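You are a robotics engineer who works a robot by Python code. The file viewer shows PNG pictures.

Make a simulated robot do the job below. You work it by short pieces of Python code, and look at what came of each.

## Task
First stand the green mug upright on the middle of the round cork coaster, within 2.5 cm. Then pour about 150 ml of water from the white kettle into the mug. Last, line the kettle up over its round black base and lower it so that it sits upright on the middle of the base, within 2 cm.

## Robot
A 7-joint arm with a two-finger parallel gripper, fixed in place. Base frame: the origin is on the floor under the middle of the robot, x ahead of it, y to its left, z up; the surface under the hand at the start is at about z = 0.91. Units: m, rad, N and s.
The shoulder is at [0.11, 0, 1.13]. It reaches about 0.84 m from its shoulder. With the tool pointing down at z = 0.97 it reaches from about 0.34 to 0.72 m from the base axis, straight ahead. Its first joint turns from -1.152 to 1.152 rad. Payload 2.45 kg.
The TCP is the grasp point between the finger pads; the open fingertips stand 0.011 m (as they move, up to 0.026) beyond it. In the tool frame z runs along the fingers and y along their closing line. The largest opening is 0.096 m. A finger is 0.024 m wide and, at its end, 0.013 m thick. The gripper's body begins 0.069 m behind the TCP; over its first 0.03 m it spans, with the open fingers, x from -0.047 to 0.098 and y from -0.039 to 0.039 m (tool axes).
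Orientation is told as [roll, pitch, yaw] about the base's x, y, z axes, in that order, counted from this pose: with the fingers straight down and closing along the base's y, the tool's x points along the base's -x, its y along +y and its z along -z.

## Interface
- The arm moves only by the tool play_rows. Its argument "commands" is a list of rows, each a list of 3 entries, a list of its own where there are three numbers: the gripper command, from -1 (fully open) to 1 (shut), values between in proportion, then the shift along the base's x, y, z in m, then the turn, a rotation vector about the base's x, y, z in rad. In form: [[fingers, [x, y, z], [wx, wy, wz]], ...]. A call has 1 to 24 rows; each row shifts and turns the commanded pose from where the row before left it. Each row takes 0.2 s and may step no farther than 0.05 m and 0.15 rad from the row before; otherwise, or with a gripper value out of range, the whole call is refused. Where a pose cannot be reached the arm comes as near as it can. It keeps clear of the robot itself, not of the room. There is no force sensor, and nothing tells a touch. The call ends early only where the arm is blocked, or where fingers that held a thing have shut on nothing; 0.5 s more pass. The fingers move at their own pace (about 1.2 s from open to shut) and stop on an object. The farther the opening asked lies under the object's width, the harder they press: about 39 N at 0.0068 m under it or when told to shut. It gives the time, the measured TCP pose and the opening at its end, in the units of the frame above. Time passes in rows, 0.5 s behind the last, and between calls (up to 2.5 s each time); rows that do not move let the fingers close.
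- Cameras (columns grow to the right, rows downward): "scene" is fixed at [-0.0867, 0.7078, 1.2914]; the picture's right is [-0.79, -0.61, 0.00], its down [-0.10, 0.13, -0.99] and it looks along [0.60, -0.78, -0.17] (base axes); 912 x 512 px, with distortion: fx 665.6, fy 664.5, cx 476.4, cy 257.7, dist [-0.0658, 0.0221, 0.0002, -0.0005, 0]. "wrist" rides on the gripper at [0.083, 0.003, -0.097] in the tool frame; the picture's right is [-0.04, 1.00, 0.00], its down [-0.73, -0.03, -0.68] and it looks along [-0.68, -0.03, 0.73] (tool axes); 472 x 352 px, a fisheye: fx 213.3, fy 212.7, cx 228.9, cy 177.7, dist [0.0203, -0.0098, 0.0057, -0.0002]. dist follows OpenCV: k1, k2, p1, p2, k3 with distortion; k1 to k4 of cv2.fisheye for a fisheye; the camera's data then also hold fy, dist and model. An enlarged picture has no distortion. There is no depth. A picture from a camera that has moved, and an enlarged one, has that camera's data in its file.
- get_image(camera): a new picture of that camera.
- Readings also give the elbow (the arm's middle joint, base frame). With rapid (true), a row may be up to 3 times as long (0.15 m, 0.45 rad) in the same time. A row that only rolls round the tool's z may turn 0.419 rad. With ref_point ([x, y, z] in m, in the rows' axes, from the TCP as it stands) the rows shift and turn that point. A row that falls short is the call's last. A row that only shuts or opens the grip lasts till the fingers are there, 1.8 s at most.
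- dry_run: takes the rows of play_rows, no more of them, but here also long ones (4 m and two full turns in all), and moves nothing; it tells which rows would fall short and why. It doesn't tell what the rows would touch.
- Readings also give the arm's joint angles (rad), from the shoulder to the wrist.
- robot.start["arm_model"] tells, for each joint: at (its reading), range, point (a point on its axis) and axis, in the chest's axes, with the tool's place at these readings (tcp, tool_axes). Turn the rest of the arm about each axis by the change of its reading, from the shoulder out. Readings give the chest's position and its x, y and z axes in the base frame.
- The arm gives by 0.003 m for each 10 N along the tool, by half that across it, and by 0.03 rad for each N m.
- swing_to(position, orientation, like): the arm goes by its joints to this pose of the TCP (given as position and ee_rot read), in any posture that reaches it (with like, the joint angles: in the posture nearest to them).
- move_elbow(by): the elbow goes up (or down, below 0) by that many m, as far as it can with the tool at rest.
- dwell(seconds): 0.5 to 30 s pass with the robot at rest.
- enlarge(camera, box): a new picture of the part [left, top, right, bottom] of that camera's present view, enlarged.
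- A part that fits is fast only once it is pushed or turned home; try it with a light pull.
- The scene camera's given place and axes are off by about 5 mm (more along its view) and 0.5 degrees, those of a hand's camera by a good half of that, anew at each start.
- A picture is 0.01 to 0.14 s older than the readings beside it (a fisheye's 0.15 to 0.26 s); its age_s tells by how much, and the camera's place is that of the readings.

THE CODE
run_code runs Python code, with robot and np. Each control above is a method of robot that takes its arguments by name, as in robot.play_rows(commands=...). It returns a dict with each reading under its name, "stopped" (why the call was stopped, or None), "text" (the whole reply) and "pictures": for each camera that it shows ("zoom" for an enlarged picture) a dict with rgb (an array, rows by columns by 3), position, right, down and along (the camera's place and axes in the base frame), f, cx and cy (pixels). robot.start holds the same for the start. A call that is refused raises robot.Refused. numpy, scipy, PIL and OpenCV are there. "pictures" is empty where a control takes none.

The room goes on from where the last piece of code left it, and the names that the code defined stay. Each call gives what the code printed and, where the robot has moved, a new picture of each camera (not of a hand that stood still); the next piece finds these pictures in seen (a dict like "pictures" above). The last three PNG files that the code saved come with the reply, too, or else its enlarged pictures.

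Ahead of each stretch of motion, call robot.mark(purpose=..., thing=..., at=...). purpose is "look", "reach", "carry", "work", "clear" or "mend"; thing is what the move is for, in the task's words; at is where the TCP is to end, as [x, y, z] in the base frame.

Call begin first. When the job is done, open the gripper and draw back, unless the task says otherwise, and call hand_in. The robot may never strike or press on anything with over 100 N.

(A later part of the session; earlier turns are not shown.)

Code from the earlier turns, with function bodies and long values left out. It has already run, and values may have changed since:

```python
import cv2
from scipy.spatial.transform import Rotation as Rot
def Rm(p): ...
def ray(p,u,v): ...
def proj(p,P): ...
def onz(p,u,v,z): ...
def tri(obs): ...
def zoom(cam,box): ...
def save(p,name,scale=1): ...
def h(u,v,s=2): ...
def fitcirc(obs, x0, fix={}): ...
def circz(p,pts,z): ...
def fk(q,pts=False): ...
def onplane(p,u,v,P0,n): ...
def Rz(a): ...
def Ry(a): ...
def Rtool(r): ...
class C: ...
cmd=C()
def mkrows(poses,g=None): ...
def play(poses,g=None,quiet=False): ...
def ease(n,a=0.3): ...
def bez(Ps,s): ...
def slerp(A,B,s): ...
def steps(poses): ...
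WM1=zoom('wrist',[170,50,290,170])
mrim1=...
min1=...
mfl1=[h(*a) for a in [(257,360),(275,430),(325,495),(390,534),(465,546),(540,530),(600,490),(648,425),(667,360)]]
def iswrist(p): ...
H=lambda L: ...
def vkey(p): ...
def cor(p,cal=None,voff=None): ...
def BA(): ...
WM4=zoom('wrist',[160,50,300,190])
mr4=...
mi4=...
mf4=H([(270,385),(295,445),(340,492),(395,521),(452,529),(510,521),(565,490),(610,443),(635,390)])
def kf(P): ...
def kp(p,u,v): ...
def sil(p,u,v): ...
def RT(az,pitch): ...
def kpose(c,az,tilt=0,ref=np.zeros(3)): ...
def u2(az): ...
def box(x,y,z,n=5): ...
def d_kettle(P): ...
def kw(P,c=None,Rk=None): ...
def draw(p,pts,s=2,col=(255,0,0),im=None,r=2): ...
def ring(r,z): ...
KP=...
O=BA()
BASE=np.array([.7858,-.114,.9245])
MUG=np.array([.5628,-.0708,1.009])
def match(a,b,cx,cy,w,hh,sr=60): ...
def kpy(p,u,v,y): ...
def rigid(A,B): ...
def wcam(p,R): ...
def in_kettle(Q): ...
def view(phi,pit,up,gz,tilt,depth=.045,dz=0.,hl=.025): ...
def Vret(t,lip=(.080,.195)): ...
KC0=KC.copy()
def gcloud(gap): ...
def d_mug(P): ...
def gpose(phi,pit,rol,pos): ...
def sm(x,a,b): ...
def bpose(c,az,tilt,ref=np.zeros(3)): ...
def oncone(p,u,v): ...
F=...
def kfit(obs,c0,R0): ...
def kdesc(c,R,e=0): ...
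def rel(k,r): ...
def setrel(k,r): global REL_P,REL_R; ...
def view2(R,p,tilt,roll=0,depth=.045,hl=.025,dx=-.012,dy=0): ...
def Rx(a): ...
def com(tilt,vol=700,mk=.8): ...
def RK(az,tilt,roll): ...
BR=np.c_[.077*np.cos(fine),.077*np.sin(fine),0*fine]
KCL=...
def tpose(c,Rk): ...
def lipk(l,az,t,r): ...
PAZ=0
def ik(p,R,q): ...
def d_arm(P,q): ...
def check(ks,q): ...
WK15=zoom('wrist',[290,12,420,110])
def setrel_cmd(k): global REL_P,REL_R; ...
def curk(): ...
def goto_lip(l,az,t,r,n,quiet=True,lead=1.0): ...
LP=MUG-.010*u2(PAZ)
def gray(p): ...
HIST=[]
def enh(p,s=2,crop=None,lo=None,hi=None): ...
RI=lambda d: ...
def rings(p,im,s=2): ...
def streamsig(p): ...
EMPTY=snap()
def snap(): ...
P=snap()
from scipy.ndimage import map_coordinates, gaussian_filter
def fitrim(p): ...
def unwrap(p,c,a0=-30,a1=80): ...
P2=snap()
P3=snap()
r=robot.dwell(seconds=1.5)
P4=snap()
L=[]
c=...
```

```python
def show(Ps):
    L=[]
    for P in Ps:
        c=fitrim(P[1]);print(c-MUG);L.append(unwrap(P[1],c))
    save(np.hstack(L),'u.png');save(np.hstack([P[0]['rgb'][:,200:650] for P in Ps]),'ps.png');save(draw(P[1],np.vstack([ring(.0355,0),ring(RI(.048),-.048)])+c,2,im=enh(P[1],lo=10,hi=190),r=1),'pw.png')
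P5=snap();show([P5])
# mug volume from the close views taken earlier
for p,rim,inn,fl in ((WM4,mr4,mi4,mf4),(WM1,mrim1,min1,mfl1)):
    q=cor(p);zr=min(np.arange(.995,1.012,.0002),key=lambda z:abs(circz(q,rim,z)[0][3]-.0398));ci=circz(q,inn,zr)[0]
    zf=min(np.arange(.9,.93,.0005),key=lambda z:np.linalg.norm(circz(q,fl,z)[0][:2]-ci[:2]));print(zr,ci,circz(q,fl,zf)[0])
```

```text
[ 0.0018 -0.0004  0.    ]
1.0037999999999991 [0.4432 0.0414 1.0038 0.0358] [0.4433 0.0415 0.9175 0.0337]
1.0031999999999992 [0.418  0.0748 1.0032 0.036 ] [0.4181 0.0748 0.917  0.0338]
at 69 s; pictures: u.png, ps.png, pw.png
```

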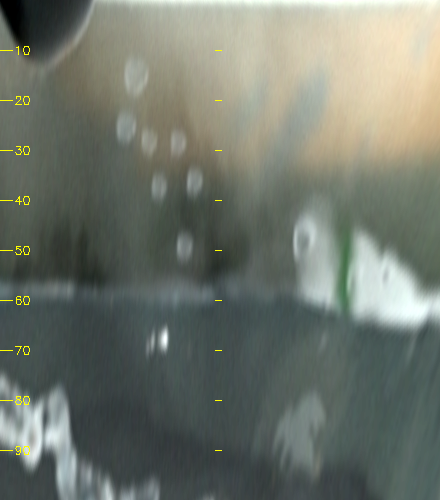

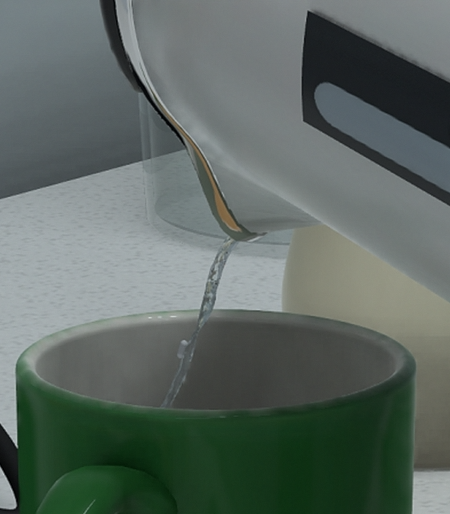

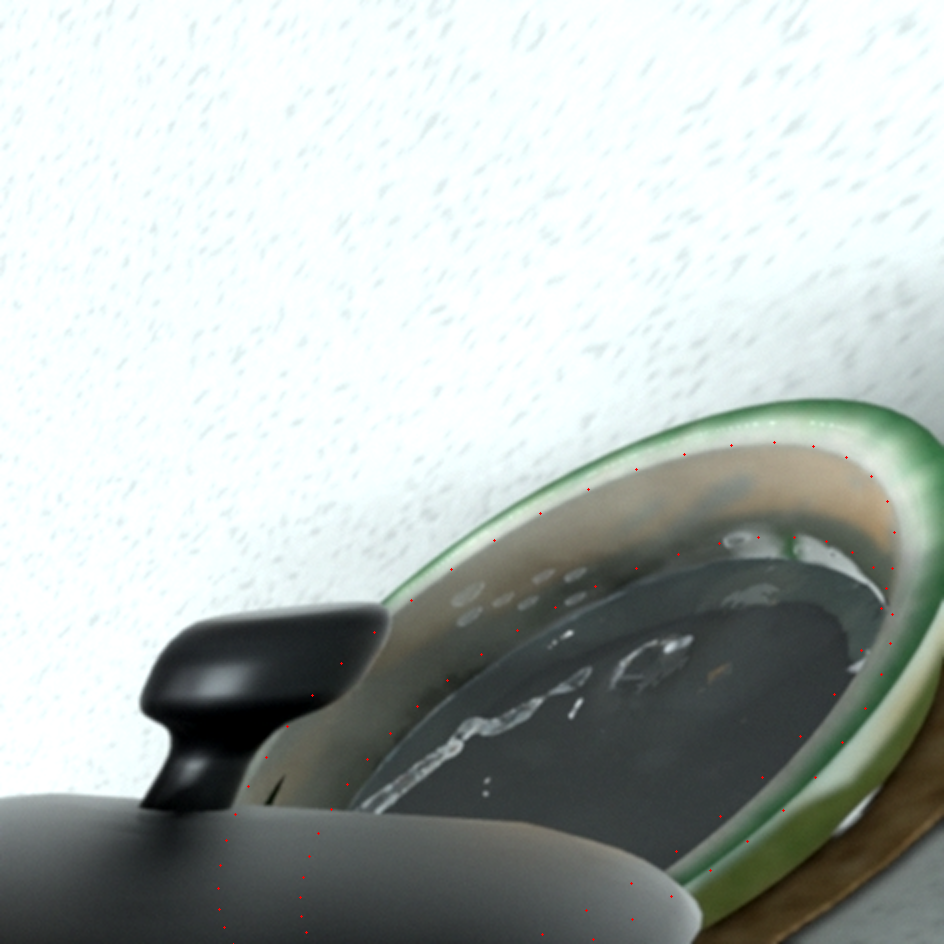

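```python
def level(p):
    q=cor(p);g=gaussian_filter(np.asarray(p['rgb'],float).mean(2),.8)
    ang=np.radians(np.linspace(5,50,30));dirs=np.c_[np.cos(ang),np.sin(ang),0*ang]
    def sc(dx):
        c=MUG+[dx,-.0003,0];return (map_coordinates(g,proj(q,c+dirs*.0363)[:,::-1].T,order=1)-map_coordinates(g,proj(q,c+dirs*.0347)[:,::-1].T,order=1)).mean()
    dx=max(np.arange(-.0006,.005,.0002),key=sc)
    U=unwrap(p,MUG+[dx,-.0003,0]).astype(float)[:,40:210];pr=np.median(U[...,2]-U[...,0],axis=1)
    i=max(range(190,400),key=lambda i:pr[i:i+25].mean()-pr[i-25:i].mean());d=i/5000
    return d,np.pi*((RI(d)+RI(.088))/2)**2*(.089-d)*.98e6,dx
print([level(P[1]) for P in (P2,P3,P4,P5)])
assert abs(level(P5[1])[0]-.0575)<.003 and abs(level(P4[1])[0]-.0635)<.003
LP2=LP-.003*u2(PAZ)+[0,0,.024]
back=[tpose(*lipk(LP2+[0,0,.003*s],PAZ,79.9-10*s,0)) for s in ease(6,.3)]
r=goto_lip(LP2,PAZ,79.9,0,4);print(r['time'])
r=robot.dwell(seconds=.6);P6=snap();d,V,dx=level(P6[1])
wait=np.clip(2.9*np.log(max(174-V,1)/24)-.65,0,1.2);n=int(round(wait/.2));print(r['time'],d,V,dx,n)
rQ=play([(cmd.p.copy(),cmd.R.copy())]*n+back)
P7=snap();print(level(P7[1]));show([P6,P7])
```

```text
[(0.038, 183.77519607154716, np.float64(0.0015999999999999999)), (0.0694, 69.30761947985218, np.float64(0.0014000000000000002)), (0.0614, 98.06824953505675, np.float64(0.0015999999999999999)), (0.057, 114.00374219456853, np.float64(0.0015999999999999999))]
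clear 0.024 0.088
72.2
72.8 0.0498 140.2598564024042 0.0028 2
{'stopped': None, 'time': 74.8, 'position': [0.4297, -0.069, 1.2083], 'ee_rot': [-1.049, 0.235, -3.039], 'finger_gap': 0.0219, 'joint angles': [0.468, 0.339, -0.279, 1.724, 0.841, 1.883, 2.054], 'elbow': [0.2226, -0.0665, 1.4246]}
err mm [ 0.6473  0.4295 -1.1032] rot deg [-0.0514  0.3195 -0.0529]
(0.0488, 143.9242302330086, np.float64(0.0031999999999999997))
[0.0024 0.0008 0.    ]
[ 0.0032 -0.      0.    ]
at 75 s; pictures: scene, wrist, u.png, ps.png, pw.png
```

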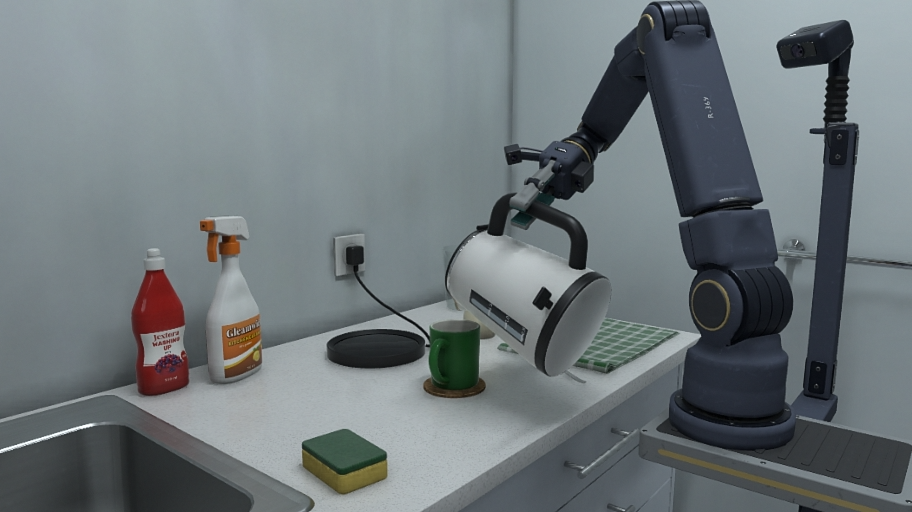

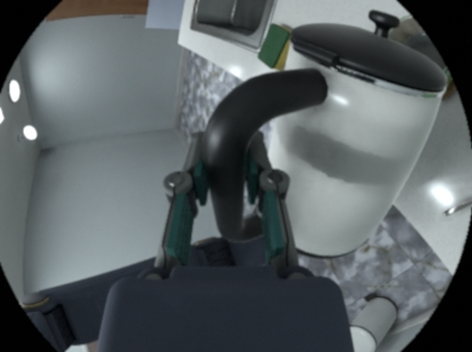

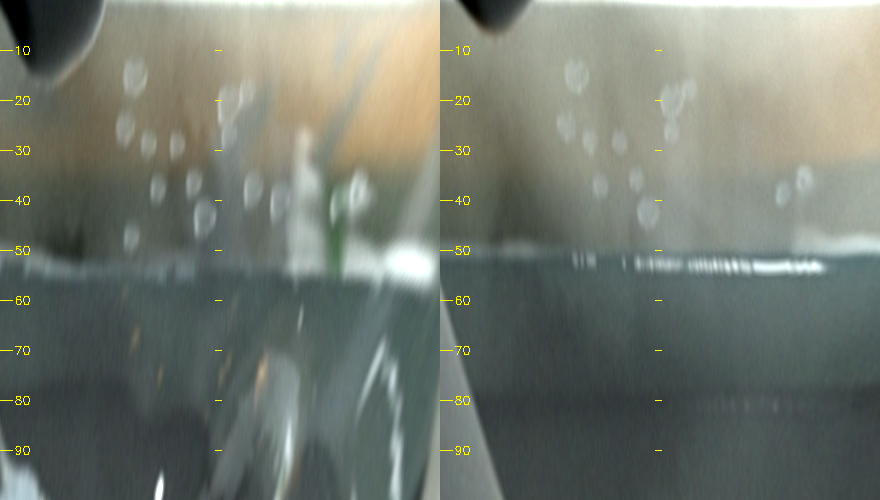

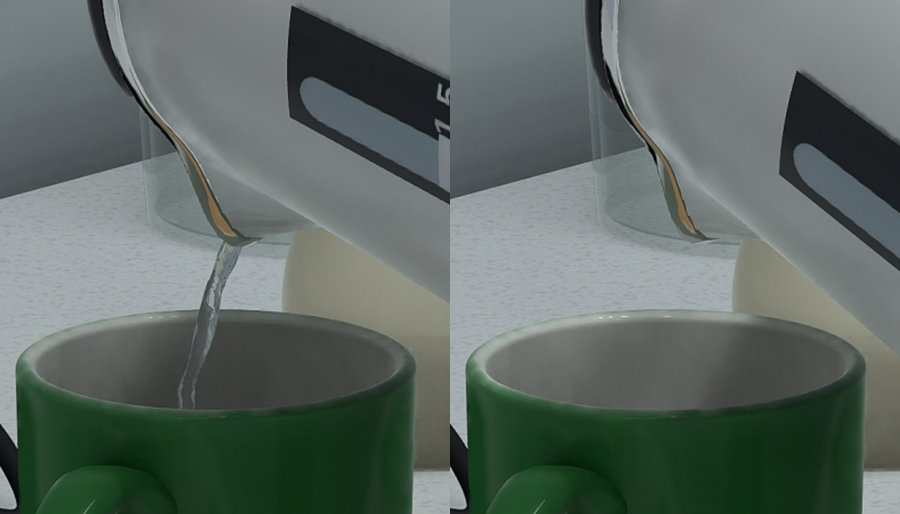

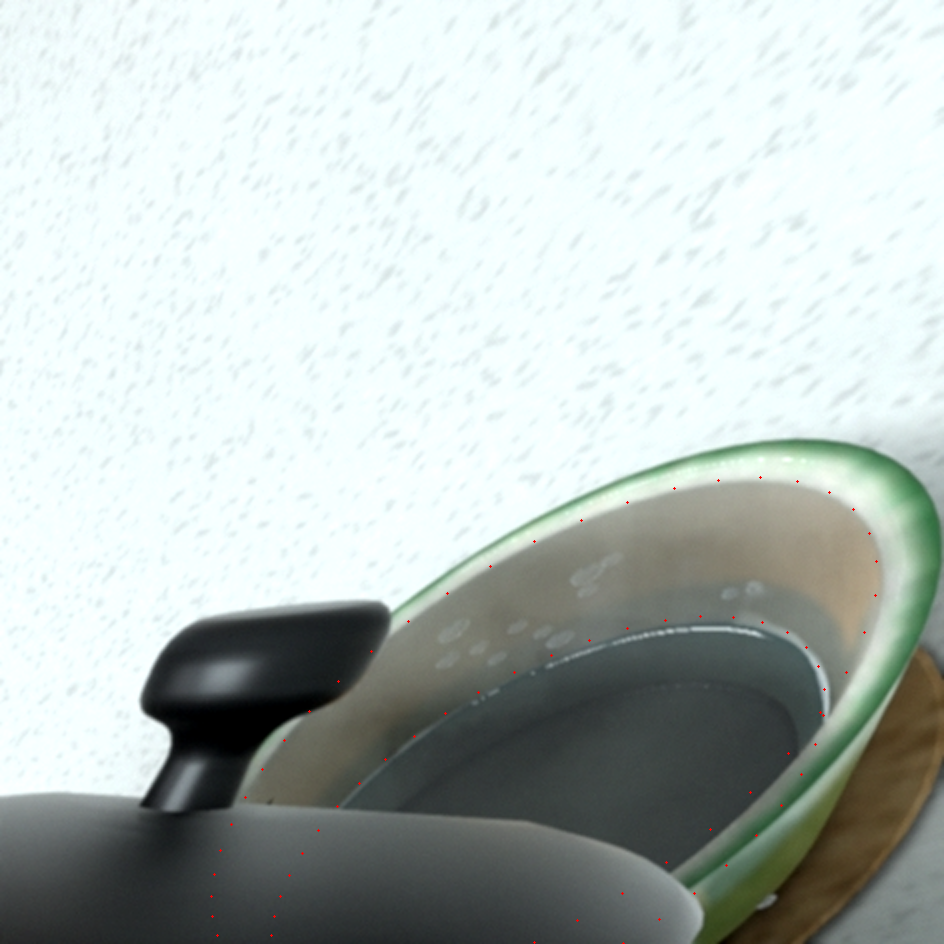

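```python
P8=snap();c=fitrim(P8[1]);print(c-MUG,cor(P8[1])['position']-MUG)
Ue=unwrap(EMPTY[1],fitrim(EMPTY[1]));U=unwrap(P8[1],c)
save(np.hstack([Ue,U]),'u.png',1.6)
for nm,A in (('empty',Ue),('now',U)):
    pr=A[:,150:330].astype(float).mean((1,2));print(nm,[(i/5,int(pr[i])) for i in list(range(0,20,3))+list(range(235,290,3))+list(range(380,470,5))])
SM9=zoom('scene',[400,300,520,410]);save(SM9,'a.png')
```

```text
[ 0.0024 -0.0008  0.    ] [-0.0544 -0.0767  0.263 ]
empty [(0.0, 246), (0.6, 233), (1.2, 215), (1.8, 200), (2.4, 194), (3.0, 192), (3.6, 190), (47.0, 133), (47.6, 131), (48.2, 130), (48.8, 129), (49.4, 127), (50.0, 128), (50.6, 124), (51.2, 122), (51.8, 121), (52.4, 119), (53.0, 118), (53.6, 116), (54.2, 114), (54.8, 113), (55.4, 111), (56.0, 109), (56.6, 107), (57.2, 105), (57.8, 103), (76.0, 65), (77.0, 64), (78.0, 63), (79.0, 62), (80.0, 65), (81.0, 60), (82.0, 59), (83.0, 58), (84.0, 56), (85.0, 54), (86.0, 51), (87.0, 46), (88.0, 38), (89.0, 28), (90.0, 27), (91.0, 19), (92.0, 20), (93.0, 22)]
now [(0.0, 250), (0.6, 239), (1.2, 225), (1.8, 212), (2.4, 207), (3.0, 205), (3.6, 202), (47.0, 144), (47.6, 143), (48.2, 142), (48.8, 141), (49.4, 140), (50.0, 138), (50.6, 131), (51.2, 128), (51.8, 130), (52.4, 145), (53.0, 165), (53.6, 175), (54.2, 165), (54.8, 142), (55.4, 121), (56.0, 108), (56.6, 106), (57.2, 107), (57.8, 107), (76.0, 79), (77.0, 78), (78.0, 76), (79.0, 74), (80.0, 76), (81.0, 73), (82.0, 75), (83.0, 75), (84.0, 76), (85.0, 76), (86.0, 76), (87.0, 77), (88.0, 78), (89.0, 78), (90.0, 82), (91.0, 79), (92.0, 79), (93.0, 79)]
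at 77 s; pictures: u.png, a.png
```

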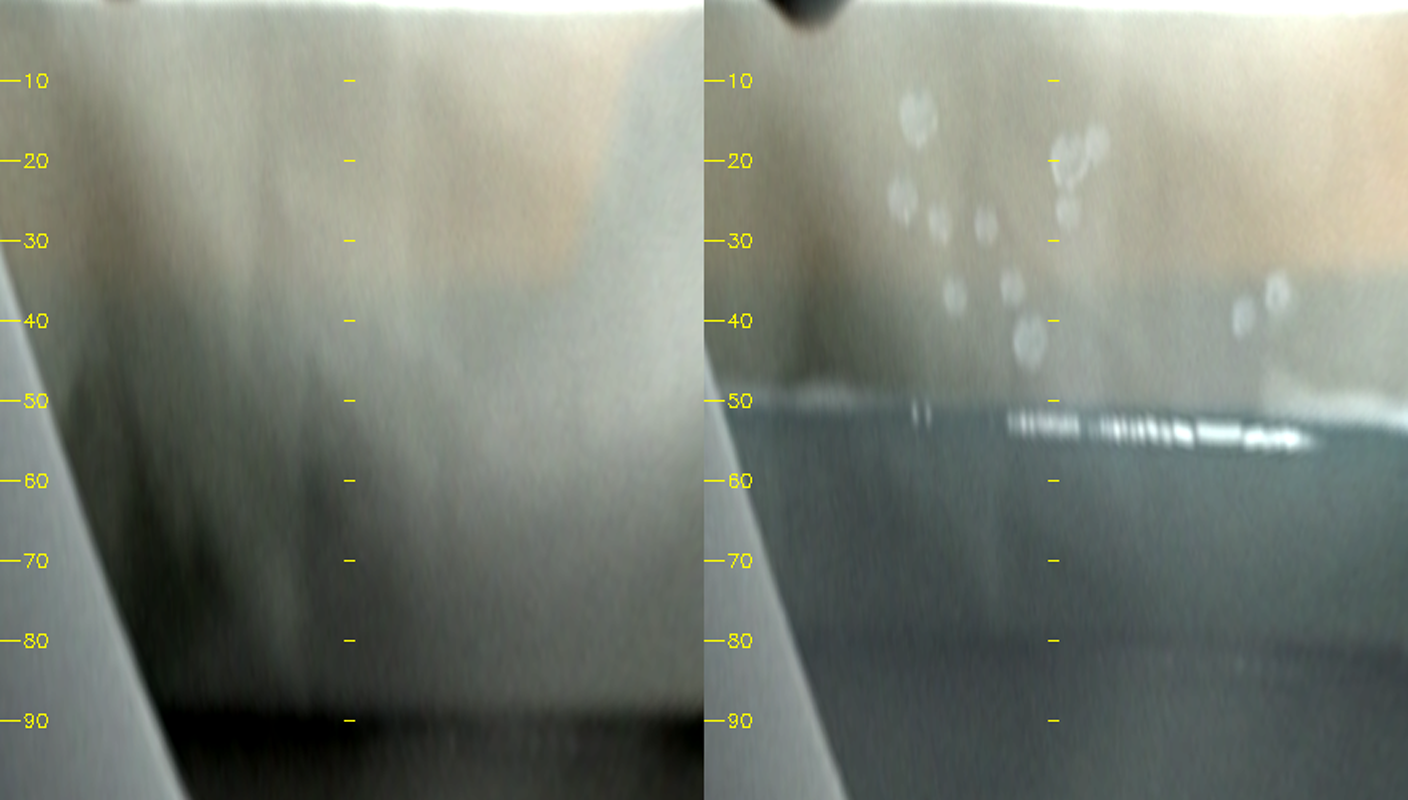

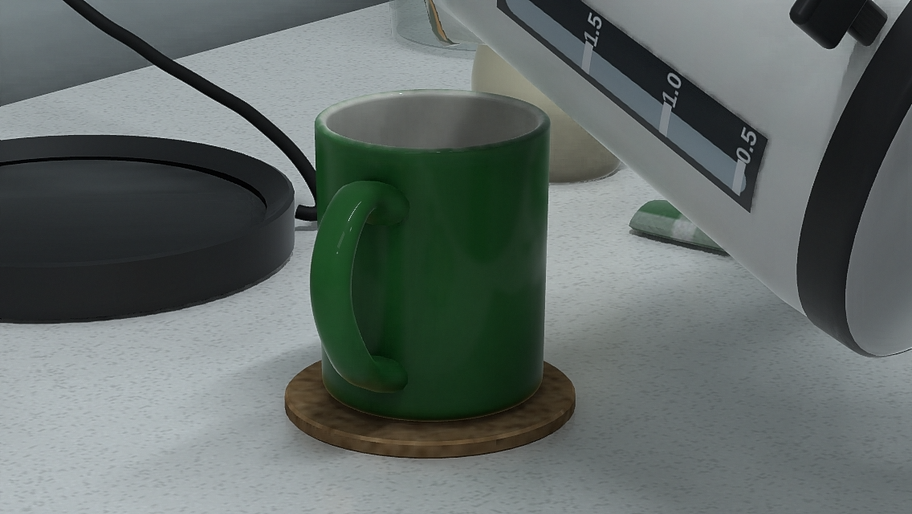

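```python
fw=[tpose(*lipk(LP2+[0,0,.003*(1-s)],PAZ,69.9+10.7*s,0)) for s in ease(9,.4)]
back=[tpose(*lipk(LP2+[0,0,.003*s],PAZ,80.6-10.7*s,0)) for s in ease(6,.3)]
rR=play(fw+[fw[-1]]*7+back)
P9=snap();show([P8,P9])
```

```text
{'stopped': None, 'time': 81.6, 'position': [0.4279, -0.0702, 1.209], 'ee_rot': [-1.049, 0.233, -3.04], 'finger_gap': 0.0219, 'joint angles': [0.466, 0.337, -0.281, 1.721, 0.843, 1.885, 2.058], 'elbow': [0.2226, -0.0665, 1.4246]}
err mm [-1.1527 -0.7705 -0.4032] rot deg [-0.063   0.4336 -0.1102]
[ 0.0024 -0.0008  0.    ]
[ 0.0028 -0.0008  0.    ]
at 82 s; pictures: scene, wrist, u.png, ps.png, pw.png
```

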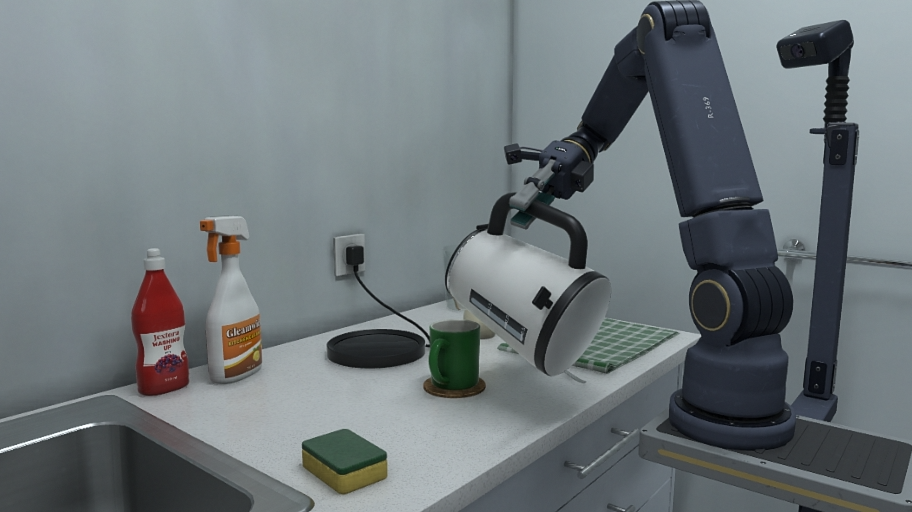

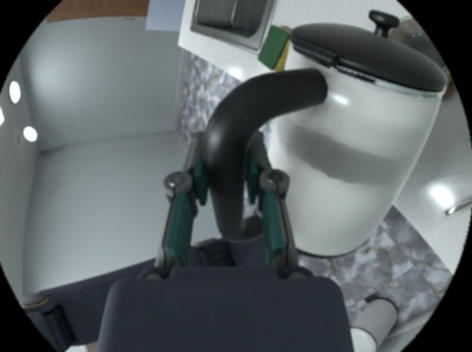

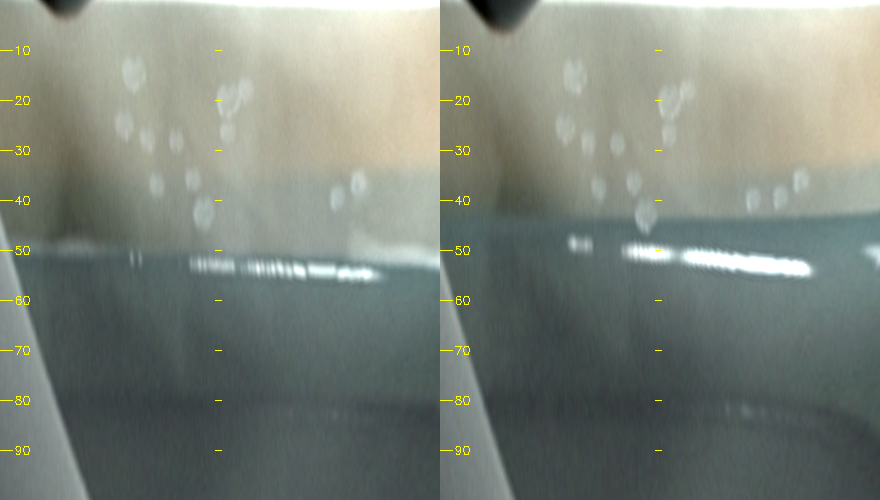

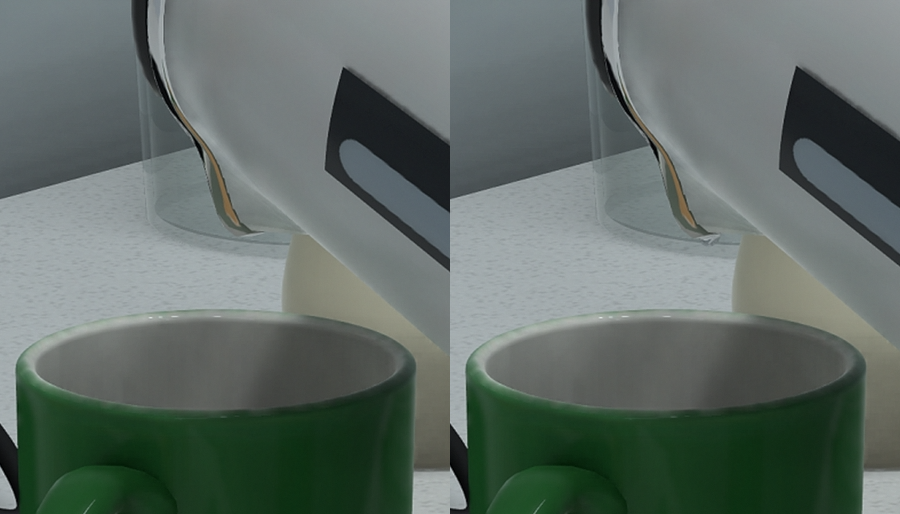

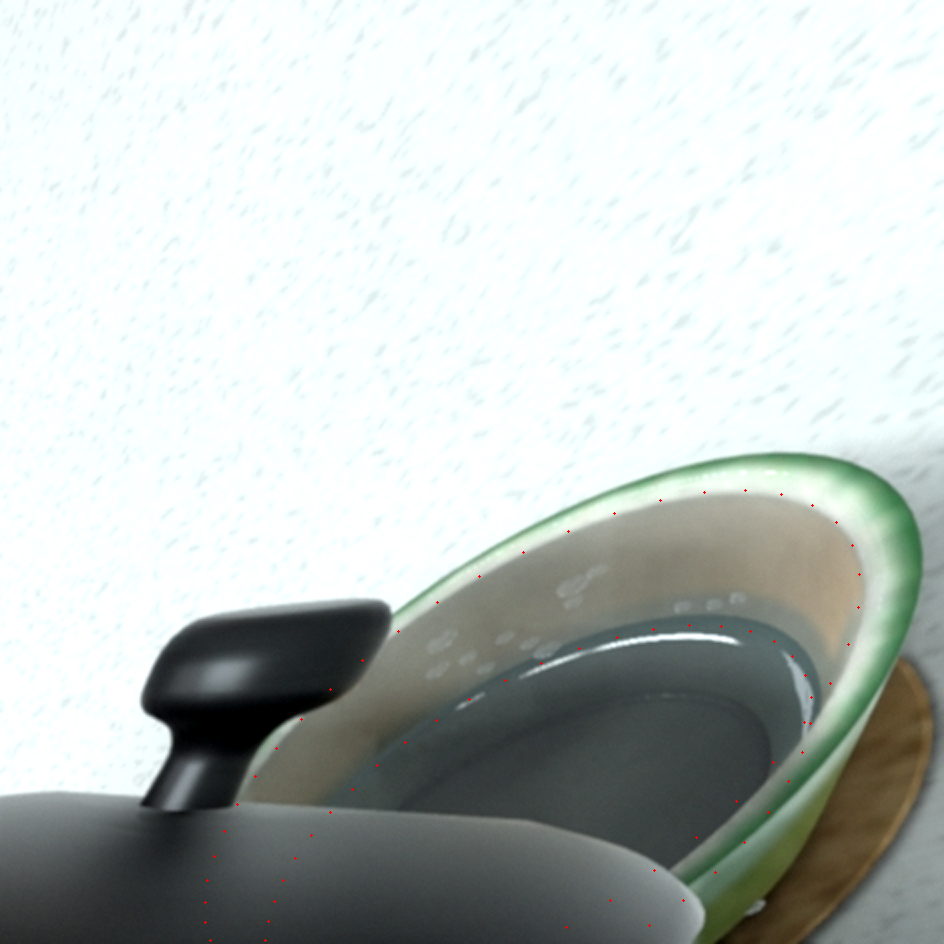

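```python
P10=snap();c=fitrim(P10[1]);save(np.hstack([Ue,U,unwrap(P10[1],c)]),'u.png')
print(match(WK15,P10[2],220,253,45,20),match(WK15,P10[2],56,375,40,25))
MID=np.array([0,0,.1])
c0,Rk0=curk();m0=c0+Rk0@MID;e0=Rot.from_matrix(Rk0).as_euler('ZYX',degrees=True)
BAZ=-3.
Rk1=RK(BAZ,3,-11);j=(BR@Rk1.T)[:,2].argmin()
edge=BASE+Rz(BAZ)@BR[j];c1=edge-Rk1@BR[j]+[0,0,.025];m1=c1+Rk1@MID
ks=[]
for s in ease(24,.25):
    t=e0[1]+(3-e0[1])*np.sin(s*np.pi/2)**1.1
    rl=np.interp(t,[3,20,30,40,50,62,70],[-11,-10.5,-9.5,-8,-5,0,0])
    Rk=RK(e0[0]+(BAZ-e0[0])*s,t,rl);m=bez([m0,m0+[0,0,.09],m0+[.15,-.02,.12],m1+[-.01,0,.14],m1],s);ks.append((m-Rk@MID,Rk))
check(ks,rR['joint angles'])
ps=[tpose(*k) for k in ks];print(steps(ps),robot.dry_run(commands=mkrows(ps))['text'],[round(d_mug(p+gcloud(.023)@R.T)*1000) for p,R in ps])
print(robot.dry_run(commands=mkrows(ps[1::2]+[tpose(BASE,Rz(BAZ))]))['text'])
```

```text
[ 0.7906 -8.1901  0.8589] [-2.7058 -3.0351  0.9224]
[-0. 69.  0.] mug 30 low 64 arm 132 [ 0.47  0.32 -0.28  1.73  0.84  1.89  2.05]
[-0. 68. -0.] mug 40 low 69 arm 132 [ 0.47  0.3  -0.28  1.73  0.85  1.89  2.04]
[-0. 65.  0.] mug 53 low 77 arm 133 [ 0.48  0.27 -0.29  1.74  0.86  1.9   2.01]
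[-0. 61. -0.] mug 62 low 86 arm 137 [ 0.49  0.24 -0.29  1.75  0.87  1.9   1.97]
[-0. 57. -2.] mug 66 low 96 arm 146 [ 0.5   0.22 -0.28  1.74  0.88  1.9   1.92]
[-1. 52. -4.] mug 64 low 105 arm 152 [ 0.5   0.2  -0.28  1.72  0.89  1.9   1.86]
[-1. 47. -6.] mug 54 low 114 arm 153 [ 0.5   0.2  -0.27  1.7   0.91  1.89  1.8 ]
[-1. 42. -7.] mug 37 low 122 arm 154 [ 0.5   0.2  -0.26  1.68  0.93  1.86  1.74]
[-1. 37. -8.] mug 30 low 129 arm 156 [ 0.5   0.21 -0.26  1.66  0.96  1.83  1.68]
[-1. 33. -9.] mug 36 low 135 arm 158 [ 0.5   0.23 -0.25  1.65  1.    1.8   1.62]
[ -1.  28. -10.] mug 41 low 140 arm 160 [ 0.49  0.26 -0.24  1.62  1.04  1.76  1.56]
[ -2.  24. -10.] mug 47 low 143 arm 161 [ 0.49  0.3  -0.22  1.6   1.08  1.72  1.5 ]
[ -2.  20. -10.] mug 59 low 145 arm 162 [ 0.48  0.34 -0.21  1.57  1.12  1.68  1.44]
[ -2.  17. -11.] mug 66 low 145 arm 163 [ 0.48  0.39 -0.2   1.54  1.16  1.64  1.39]
[ -2.  14. -11.] mug 67 low 143 arm 164 [ 0.47  0.45 -0.18  1.51  1.2   1.6   1.33]
[ -2.  11. -11.] mug 66 low 138 arm 165 [ 0.47  0.5  -0.17  1.47  1.24  1.56  1.28]
[ -2.   8. -11.] mug 67 low 129 arm 165 [ 0.46  0.57 -0.15  1.43  1.27  1.53  1.23]
[ -2.   6. -11.] mug 74 low 118 arm 165 [ 0.45  0.63 -0.14  1.39  1.3   1.5   1.19]
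[ -3.   5. -11.] mug 80 low 103 arm 165 [ 0.45  0.69 -0.13  1.36  1.32  1.47  1.14]
[ -3.   4. -11.] mug 73 low 86 arm 165 [ 0.45  0.74 -0.12  1.33  1.34  1.45  1.1 ]
[ -3.   3. -11.] mug 67 low 69 arm 165 [ 0.44  0.79 -0.11  1.32  1.36  1.43  1.06]
[ -3.   3. -11.] mug 64 low 53 arm 165 [ 0.44  0.82 -0.11  1.32  1.37  1.41  1.03]
[ -3.   3. -11.] mug 60 low 43 arm 165 [ 0.44  0.84 -0.11  1.32  1.37  1.41  1.01]
[ -3.   3. -11.] mug 59 low 40 arm 165 [ 0.44  0.84 -0.1   1.32  1.37  1.4   1.01]
(24, np.float64(0.025230876031693775), np.float64(0.09204204571896685)) every row is in reach [187, 195, 206, 218, 227, 233, 236, 237, 235, 232, 228, 225, 220, 213, 204, 194, 184, 169, 153, 137, 121, 107, 98, 95]
every row is in reach
at 84 s; pictures: scene, wrist, u.png
```

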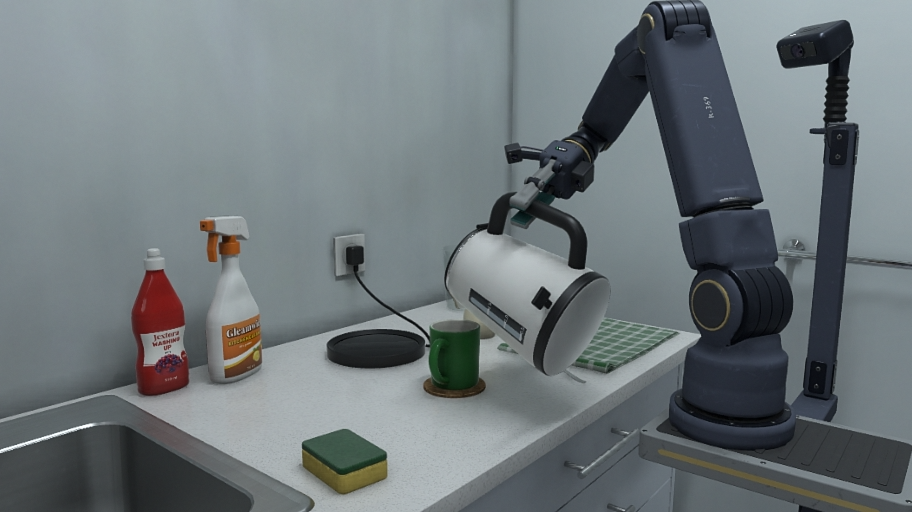

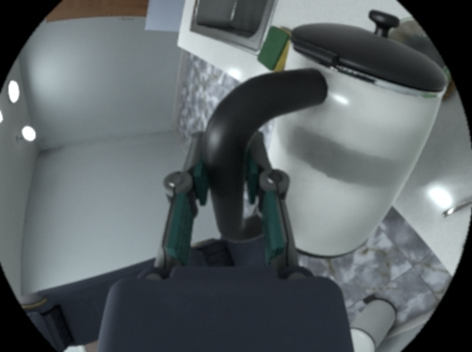

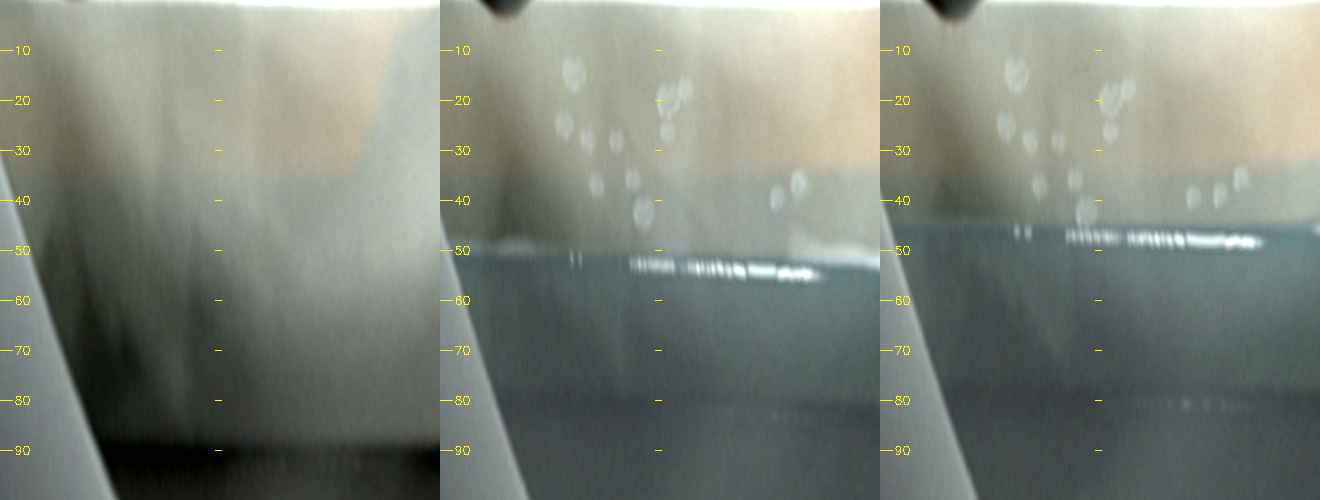

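```python
ks=[]
for s in ease(24,.25):
    t=e0[1]+(3-e0[1])*(.6*np.sin(s*np.pi/2)+.4*s)
    rl=np.interp(t,[3,20,30,40,50,62,70],[-12,-11,-9.5,-8,-5,0,0])
    Rk=RK(e0[0]+(BAZ-e0[0])*s,t,rl);m=bez([m0,m0+[0,0,.10],m0+[.15,-.02,.125],m1+[-.01,0,.13],m1+[0,0,.005]],s);ks.append((m-Rk@MID,Rk))
ps=[tpose(*k) for k in ks];dm=[round(d_mug(kw(KCL,*k))*1000) for k in ks];print(dm,steps(ps))
assert min(dm)>=27 and 'every row' in robot.dry_run(commands=mkrows(ps))['text']
robot.mark(purpose='carry',thing='white kettle',at=list(tpose(BASE,Rz(BAZ))[0]))
rS=play(ps)
SK16=zoom('scene',[290,180,490,385]);WK16=zoom('wrist',[290,12,420,110]);SB16=zoom('scene',[315,305,440,375])
BP=np.vstack([ring(.0785,0),ring(.0895,.008)])+BASE
save(draw(SK16,kw(KP,*ks[-1]),1,r=1),'a.png');save(np.hstack([WK15['rgb'],WK16['rgb']]),'b.png',1.5);save(SB16,'c.png')
```

```text
[31, 42, 55, 64, 69, 68, 59, 43, 35, 39, 43, 47, 57, 67, 69, 68, 68, 72, 81, 76, 70, 66, 63, 61] (24, np.float64(0.025025279484796593), np.float64(0.08257183184153781))
{'stopped': None, 'time': 89.4, 'position': [0.6727, -0.0781, 1.1134], 'ee_rot': [-0.035, 1.214, -2.152], 'finger_gap': 0.0223, 'joint angles': [0.452, 0.829, -0.084, 1.316, 1.339, 1.381, 1.04], 'elbow': [0.3422, -0.1103, 1.3278]}
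err mm [-0.1767 -0.4101 -0.731 ] rot deg [ 0.1646  1.0876 -0.1391]
at 89 s; pictures: scene, wrist, a.png, b.png, c.png
```

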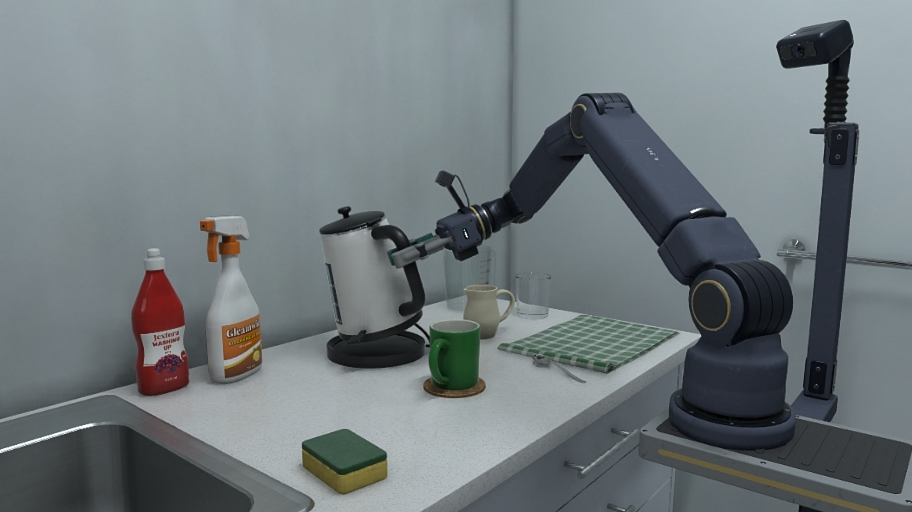

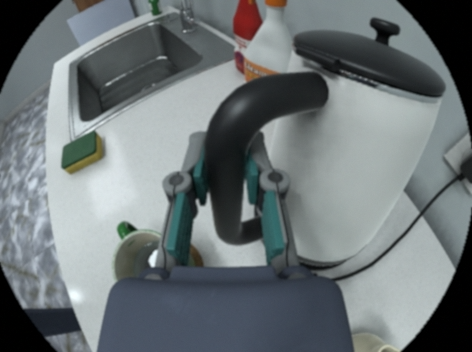

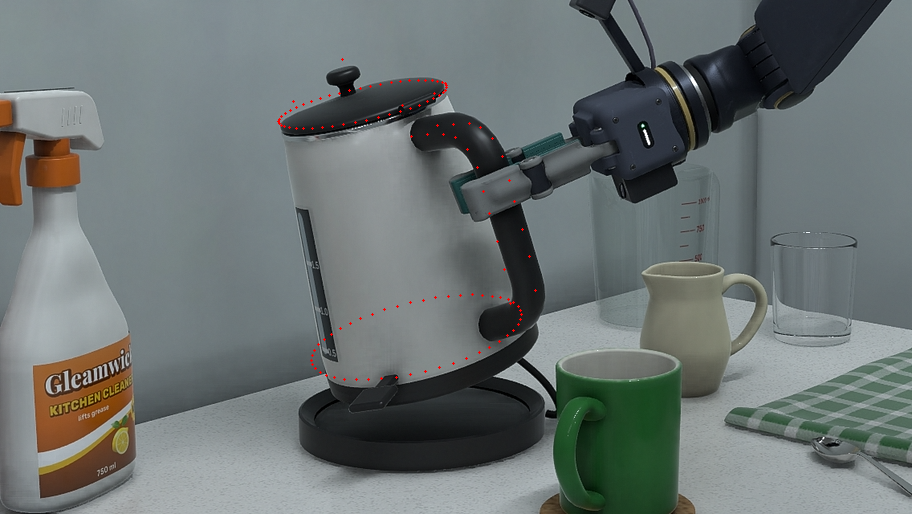

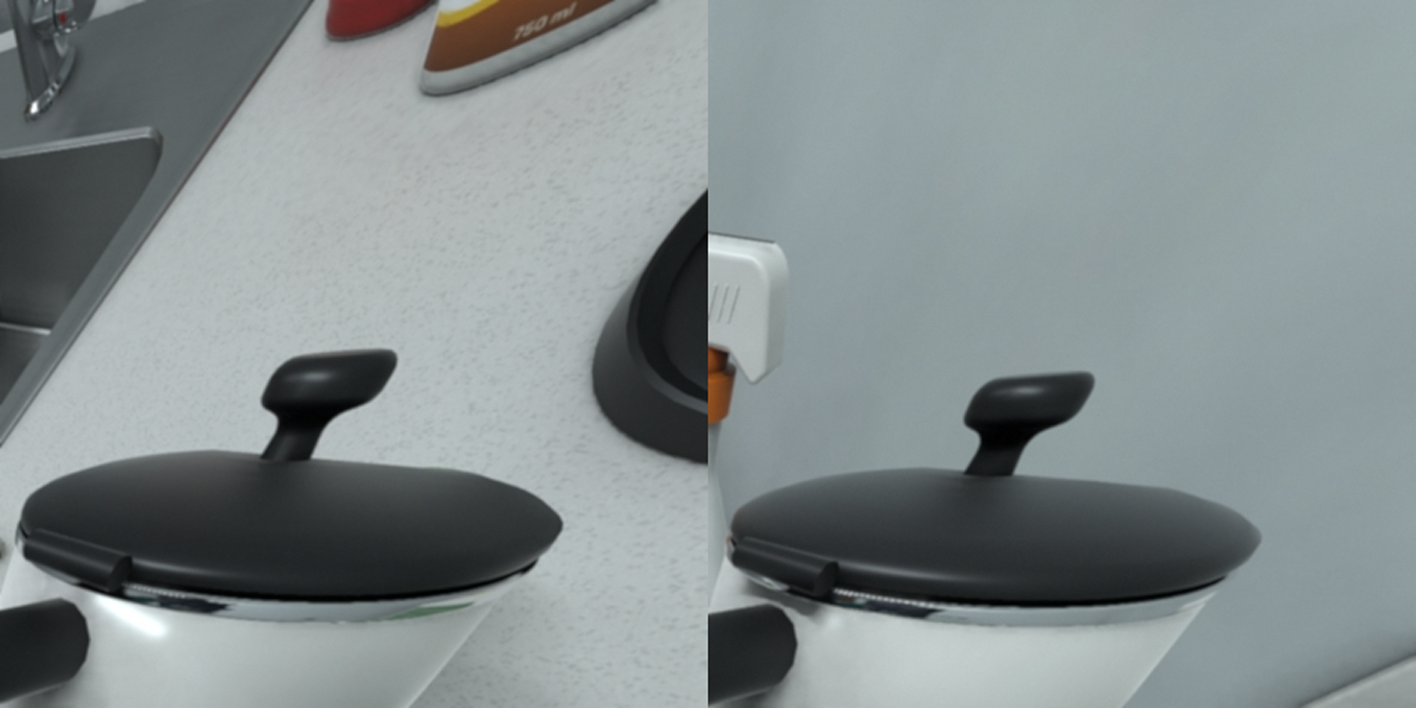

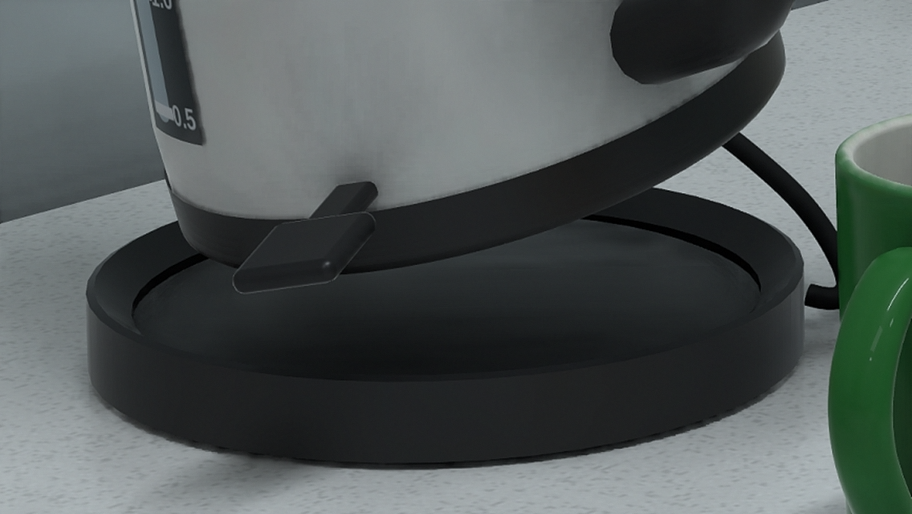

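```python
F['sw1']=np.array([-.0489,.1142,.0231]);F['sw2']=np.array([-.0692,.1032,.0228])
for k in ('sw1','sw2'): F[k]=Rz(-29.7)@(O[k]-KC0)
s16={'knob':(343,75),'h1':(406,110),'h2':(437,98),'tl':(296,208),'tr':(309,209),'m15':(306,264),'m10':(315,309)}
sb16={'tr':None,'bl':(157,129),'br':(205,145),'m05':(164,110),'stem':(356,183),'sw1':(235,281),'sw2':(328,266)};sb16.pop('tr')
w16={'knob':h(1029-708,401,1.5),'h2':h(826-708,580,1.5),'h1':h(742-708,549,1.5)}
k16=kfit([(SK16,s16),(SB16,sb16),(WK16,w16)],*ks[-1]);kdesc(*k16);rel(k16,rS);kdesc(*ks[-1])
kdesc(*kfit([(SK16,s16),(SB16,sb16)],*ks[-1]))
im=draw(SB16,kw(np.vstack([ring(.0784,.017),ring(.077,0)]),*k16[:2]),1,r=1);draw(SB16,BP,1,(255,255,0),im,1);save(im,'a.png')
WB16=zoom('wrist',[200,150,400,290]);im=draw(WB16,kw(KP,*k16[:2]),2,r=2);draw(WB16,np.vstack([BP,ring(.089,-.014)+BASE]),2,(255,255,0),im,1);save(im,'b.png')
WM16=zoom('wrist',[105,215,215,285]);save(WM16,'c.png',2)
```

```text
centre [ 0.7771 -0.1173  0.9659] az,tilt,roll [ -3.8957   5.446  -12.7731] lowest 0.9474 lip [ 0.879  -0.081   1.1474] rms 0.78
tcp in kettle [-0.1204  0.001   0.1404] phi 62.383254593978016 pitch 6.6027765977062 y_tool [ 0.8839 -0.4666 -0.032 ]
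centre [ 0.7866 -0.1144  0.9701] az,tilt,roll [ -3.   3. -12.] lowest 0.9536 lip [ 0.8799 -0.0787  1.1563] rms 0
centre [ 0.7786 -0.1177  0.9659] az,tilt,roll [ -3.422    4.8402 -12.9862] lowest 0.9475 lip [ 0.8783 -0.0798  1.1484] rms 0.7
at 89 s; pictures: a.png, b.png, c.png
```

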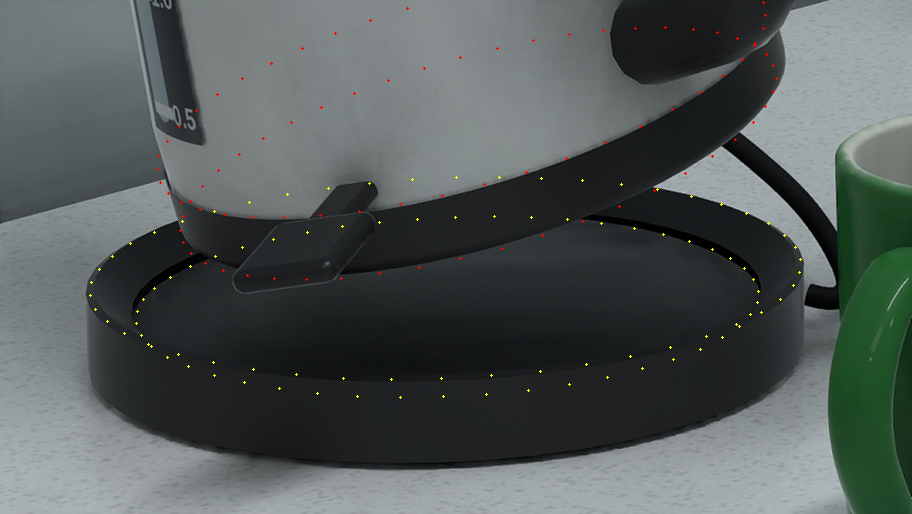

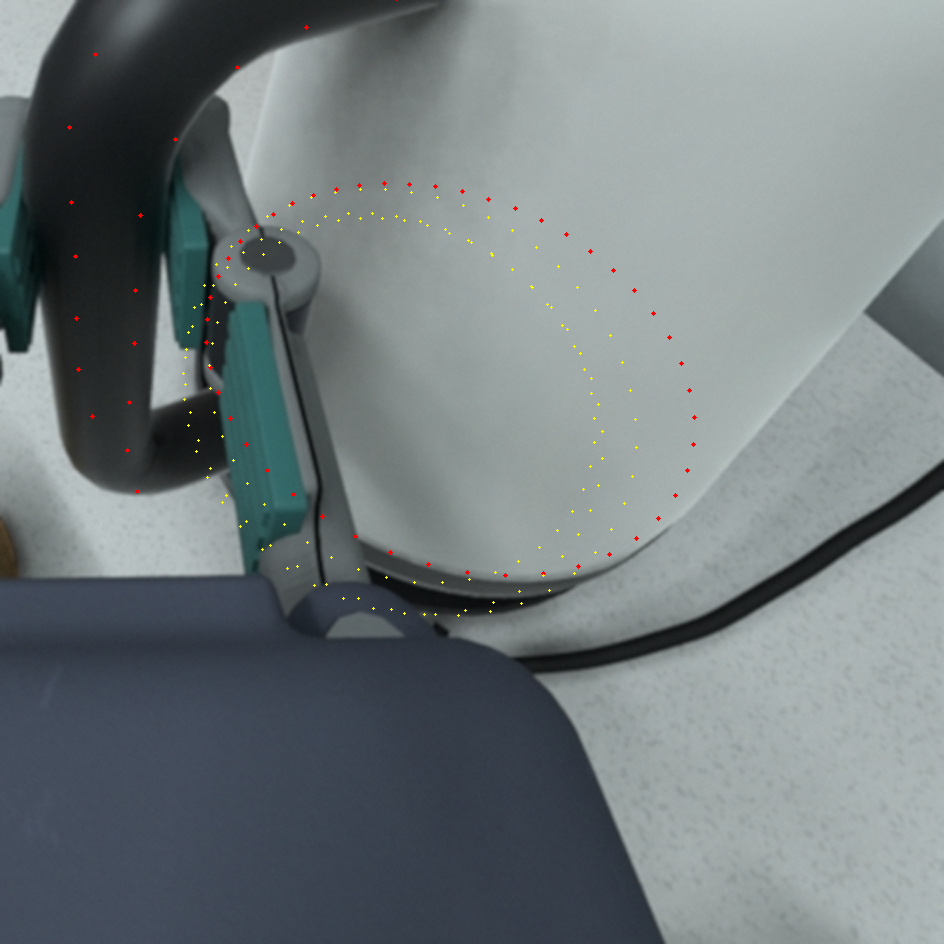

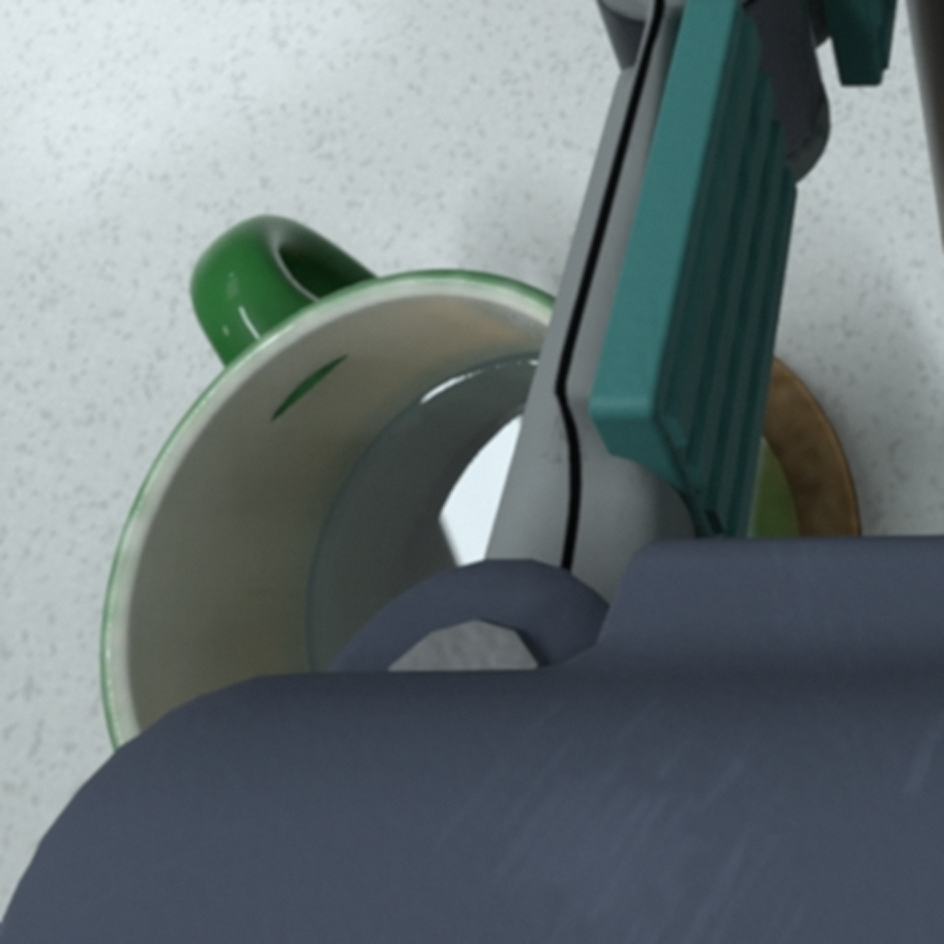

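```python
c0=k16[0]+[0,-.0007,0];Rk0=k16[1];setrel_cmd((c0,Rk0));e0=Rot.from_matrix(Rk0).as_euler('ZYX',degrees=True)
j=(BR@Rk0.T)[:,2].argmin();ed0=c0+Rk0@BR[j]
tiltv=np.cross(Rk0[:,2],[0,0,1]);tiltv*=np.arccos(Rk0[2,2])/np.linalg.norm(tiltv)
RkF=Rot.from_rotvec(tiltv).as_matrix()@Rk0;ed1=BASE+RkF@BR[j]
ks=[];ps=[];N=16
for i in range(1,N+1):
    t=i/N;Rk=Rot.from_rotvec(tiltv*sm(t,.25,1)).as_matrix()@Rk0
    ed=ed0+(ed1-ed0)*np.array([sm(t,0,.28),sm(t,0,.28),sm(t,0,.45)])
    ks.append((ed-Rk@BR[j],Rk));p,R=tpose(*ks[-1])
    ps.append((p,Rot.from_rotvec(RkF[:,1]*np.radians(1.3)*sm(t,.4,1)).as_matrix()@R))
kdesc(*ks[-1]);print(steps(ps),min(d_mug(kw(KCL,*k)) for k in ks),min(d_mug(p+gcloud(.05)@R.T) for p,R in ps))
assert 'every row' in robot.dry_run(commands=mkrows(ps))['text']
robot.mark(purpose='carry',thing='white kettle',at=list(ps[-1][0]))
rT=play(ps)
SK17=zoom('scene',[290,200,490,385]);WK17=zoom('wrist',[290,12,420,110]);SB17=zoom('scene',[315,305,440,375]);WB17=zoom('wrist',[200,150,400,290])
save(draw(SK17,kw(KP,*ks[-1]),1,r=1),'a.png');save(SB17,'b.png');save(draw(WB17,kw(KP,*ks[-1]),2,r=1),'c.png')
```

```text
centre [ 0.7858 -0.114   0.9245] az,tilt,roll [-3.2856 -0.      0.    ] lowest 0.9245 lip [ 0.8672 -0.1187  1.1195] rms 0
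(16, np.float64(0.005666545404145776), np.float64(0.028891665923538947)) 0.05271919292537288 0.0480655112002216
{'stopped': None, 'time': 92.7, 'position': [0.6664, -0.1066, 1.0677], 'ee_rot': [-0.156, 1.463, -2.279], 'finger_gap': 0.0223, 'joint angles': [0.569, 1.033, -0.016, 1.278, 1.482, 1.529, 0.846], 'elbow': [0.354, -0.1569, 1.2731]}
err mm [ 0.6204 -1.3721  1.8227] rot deg [ 0.0657 -1.2166 -0.4724]
at 93 s; pictures: scene, wrist, a.png, b.png, c.png
```

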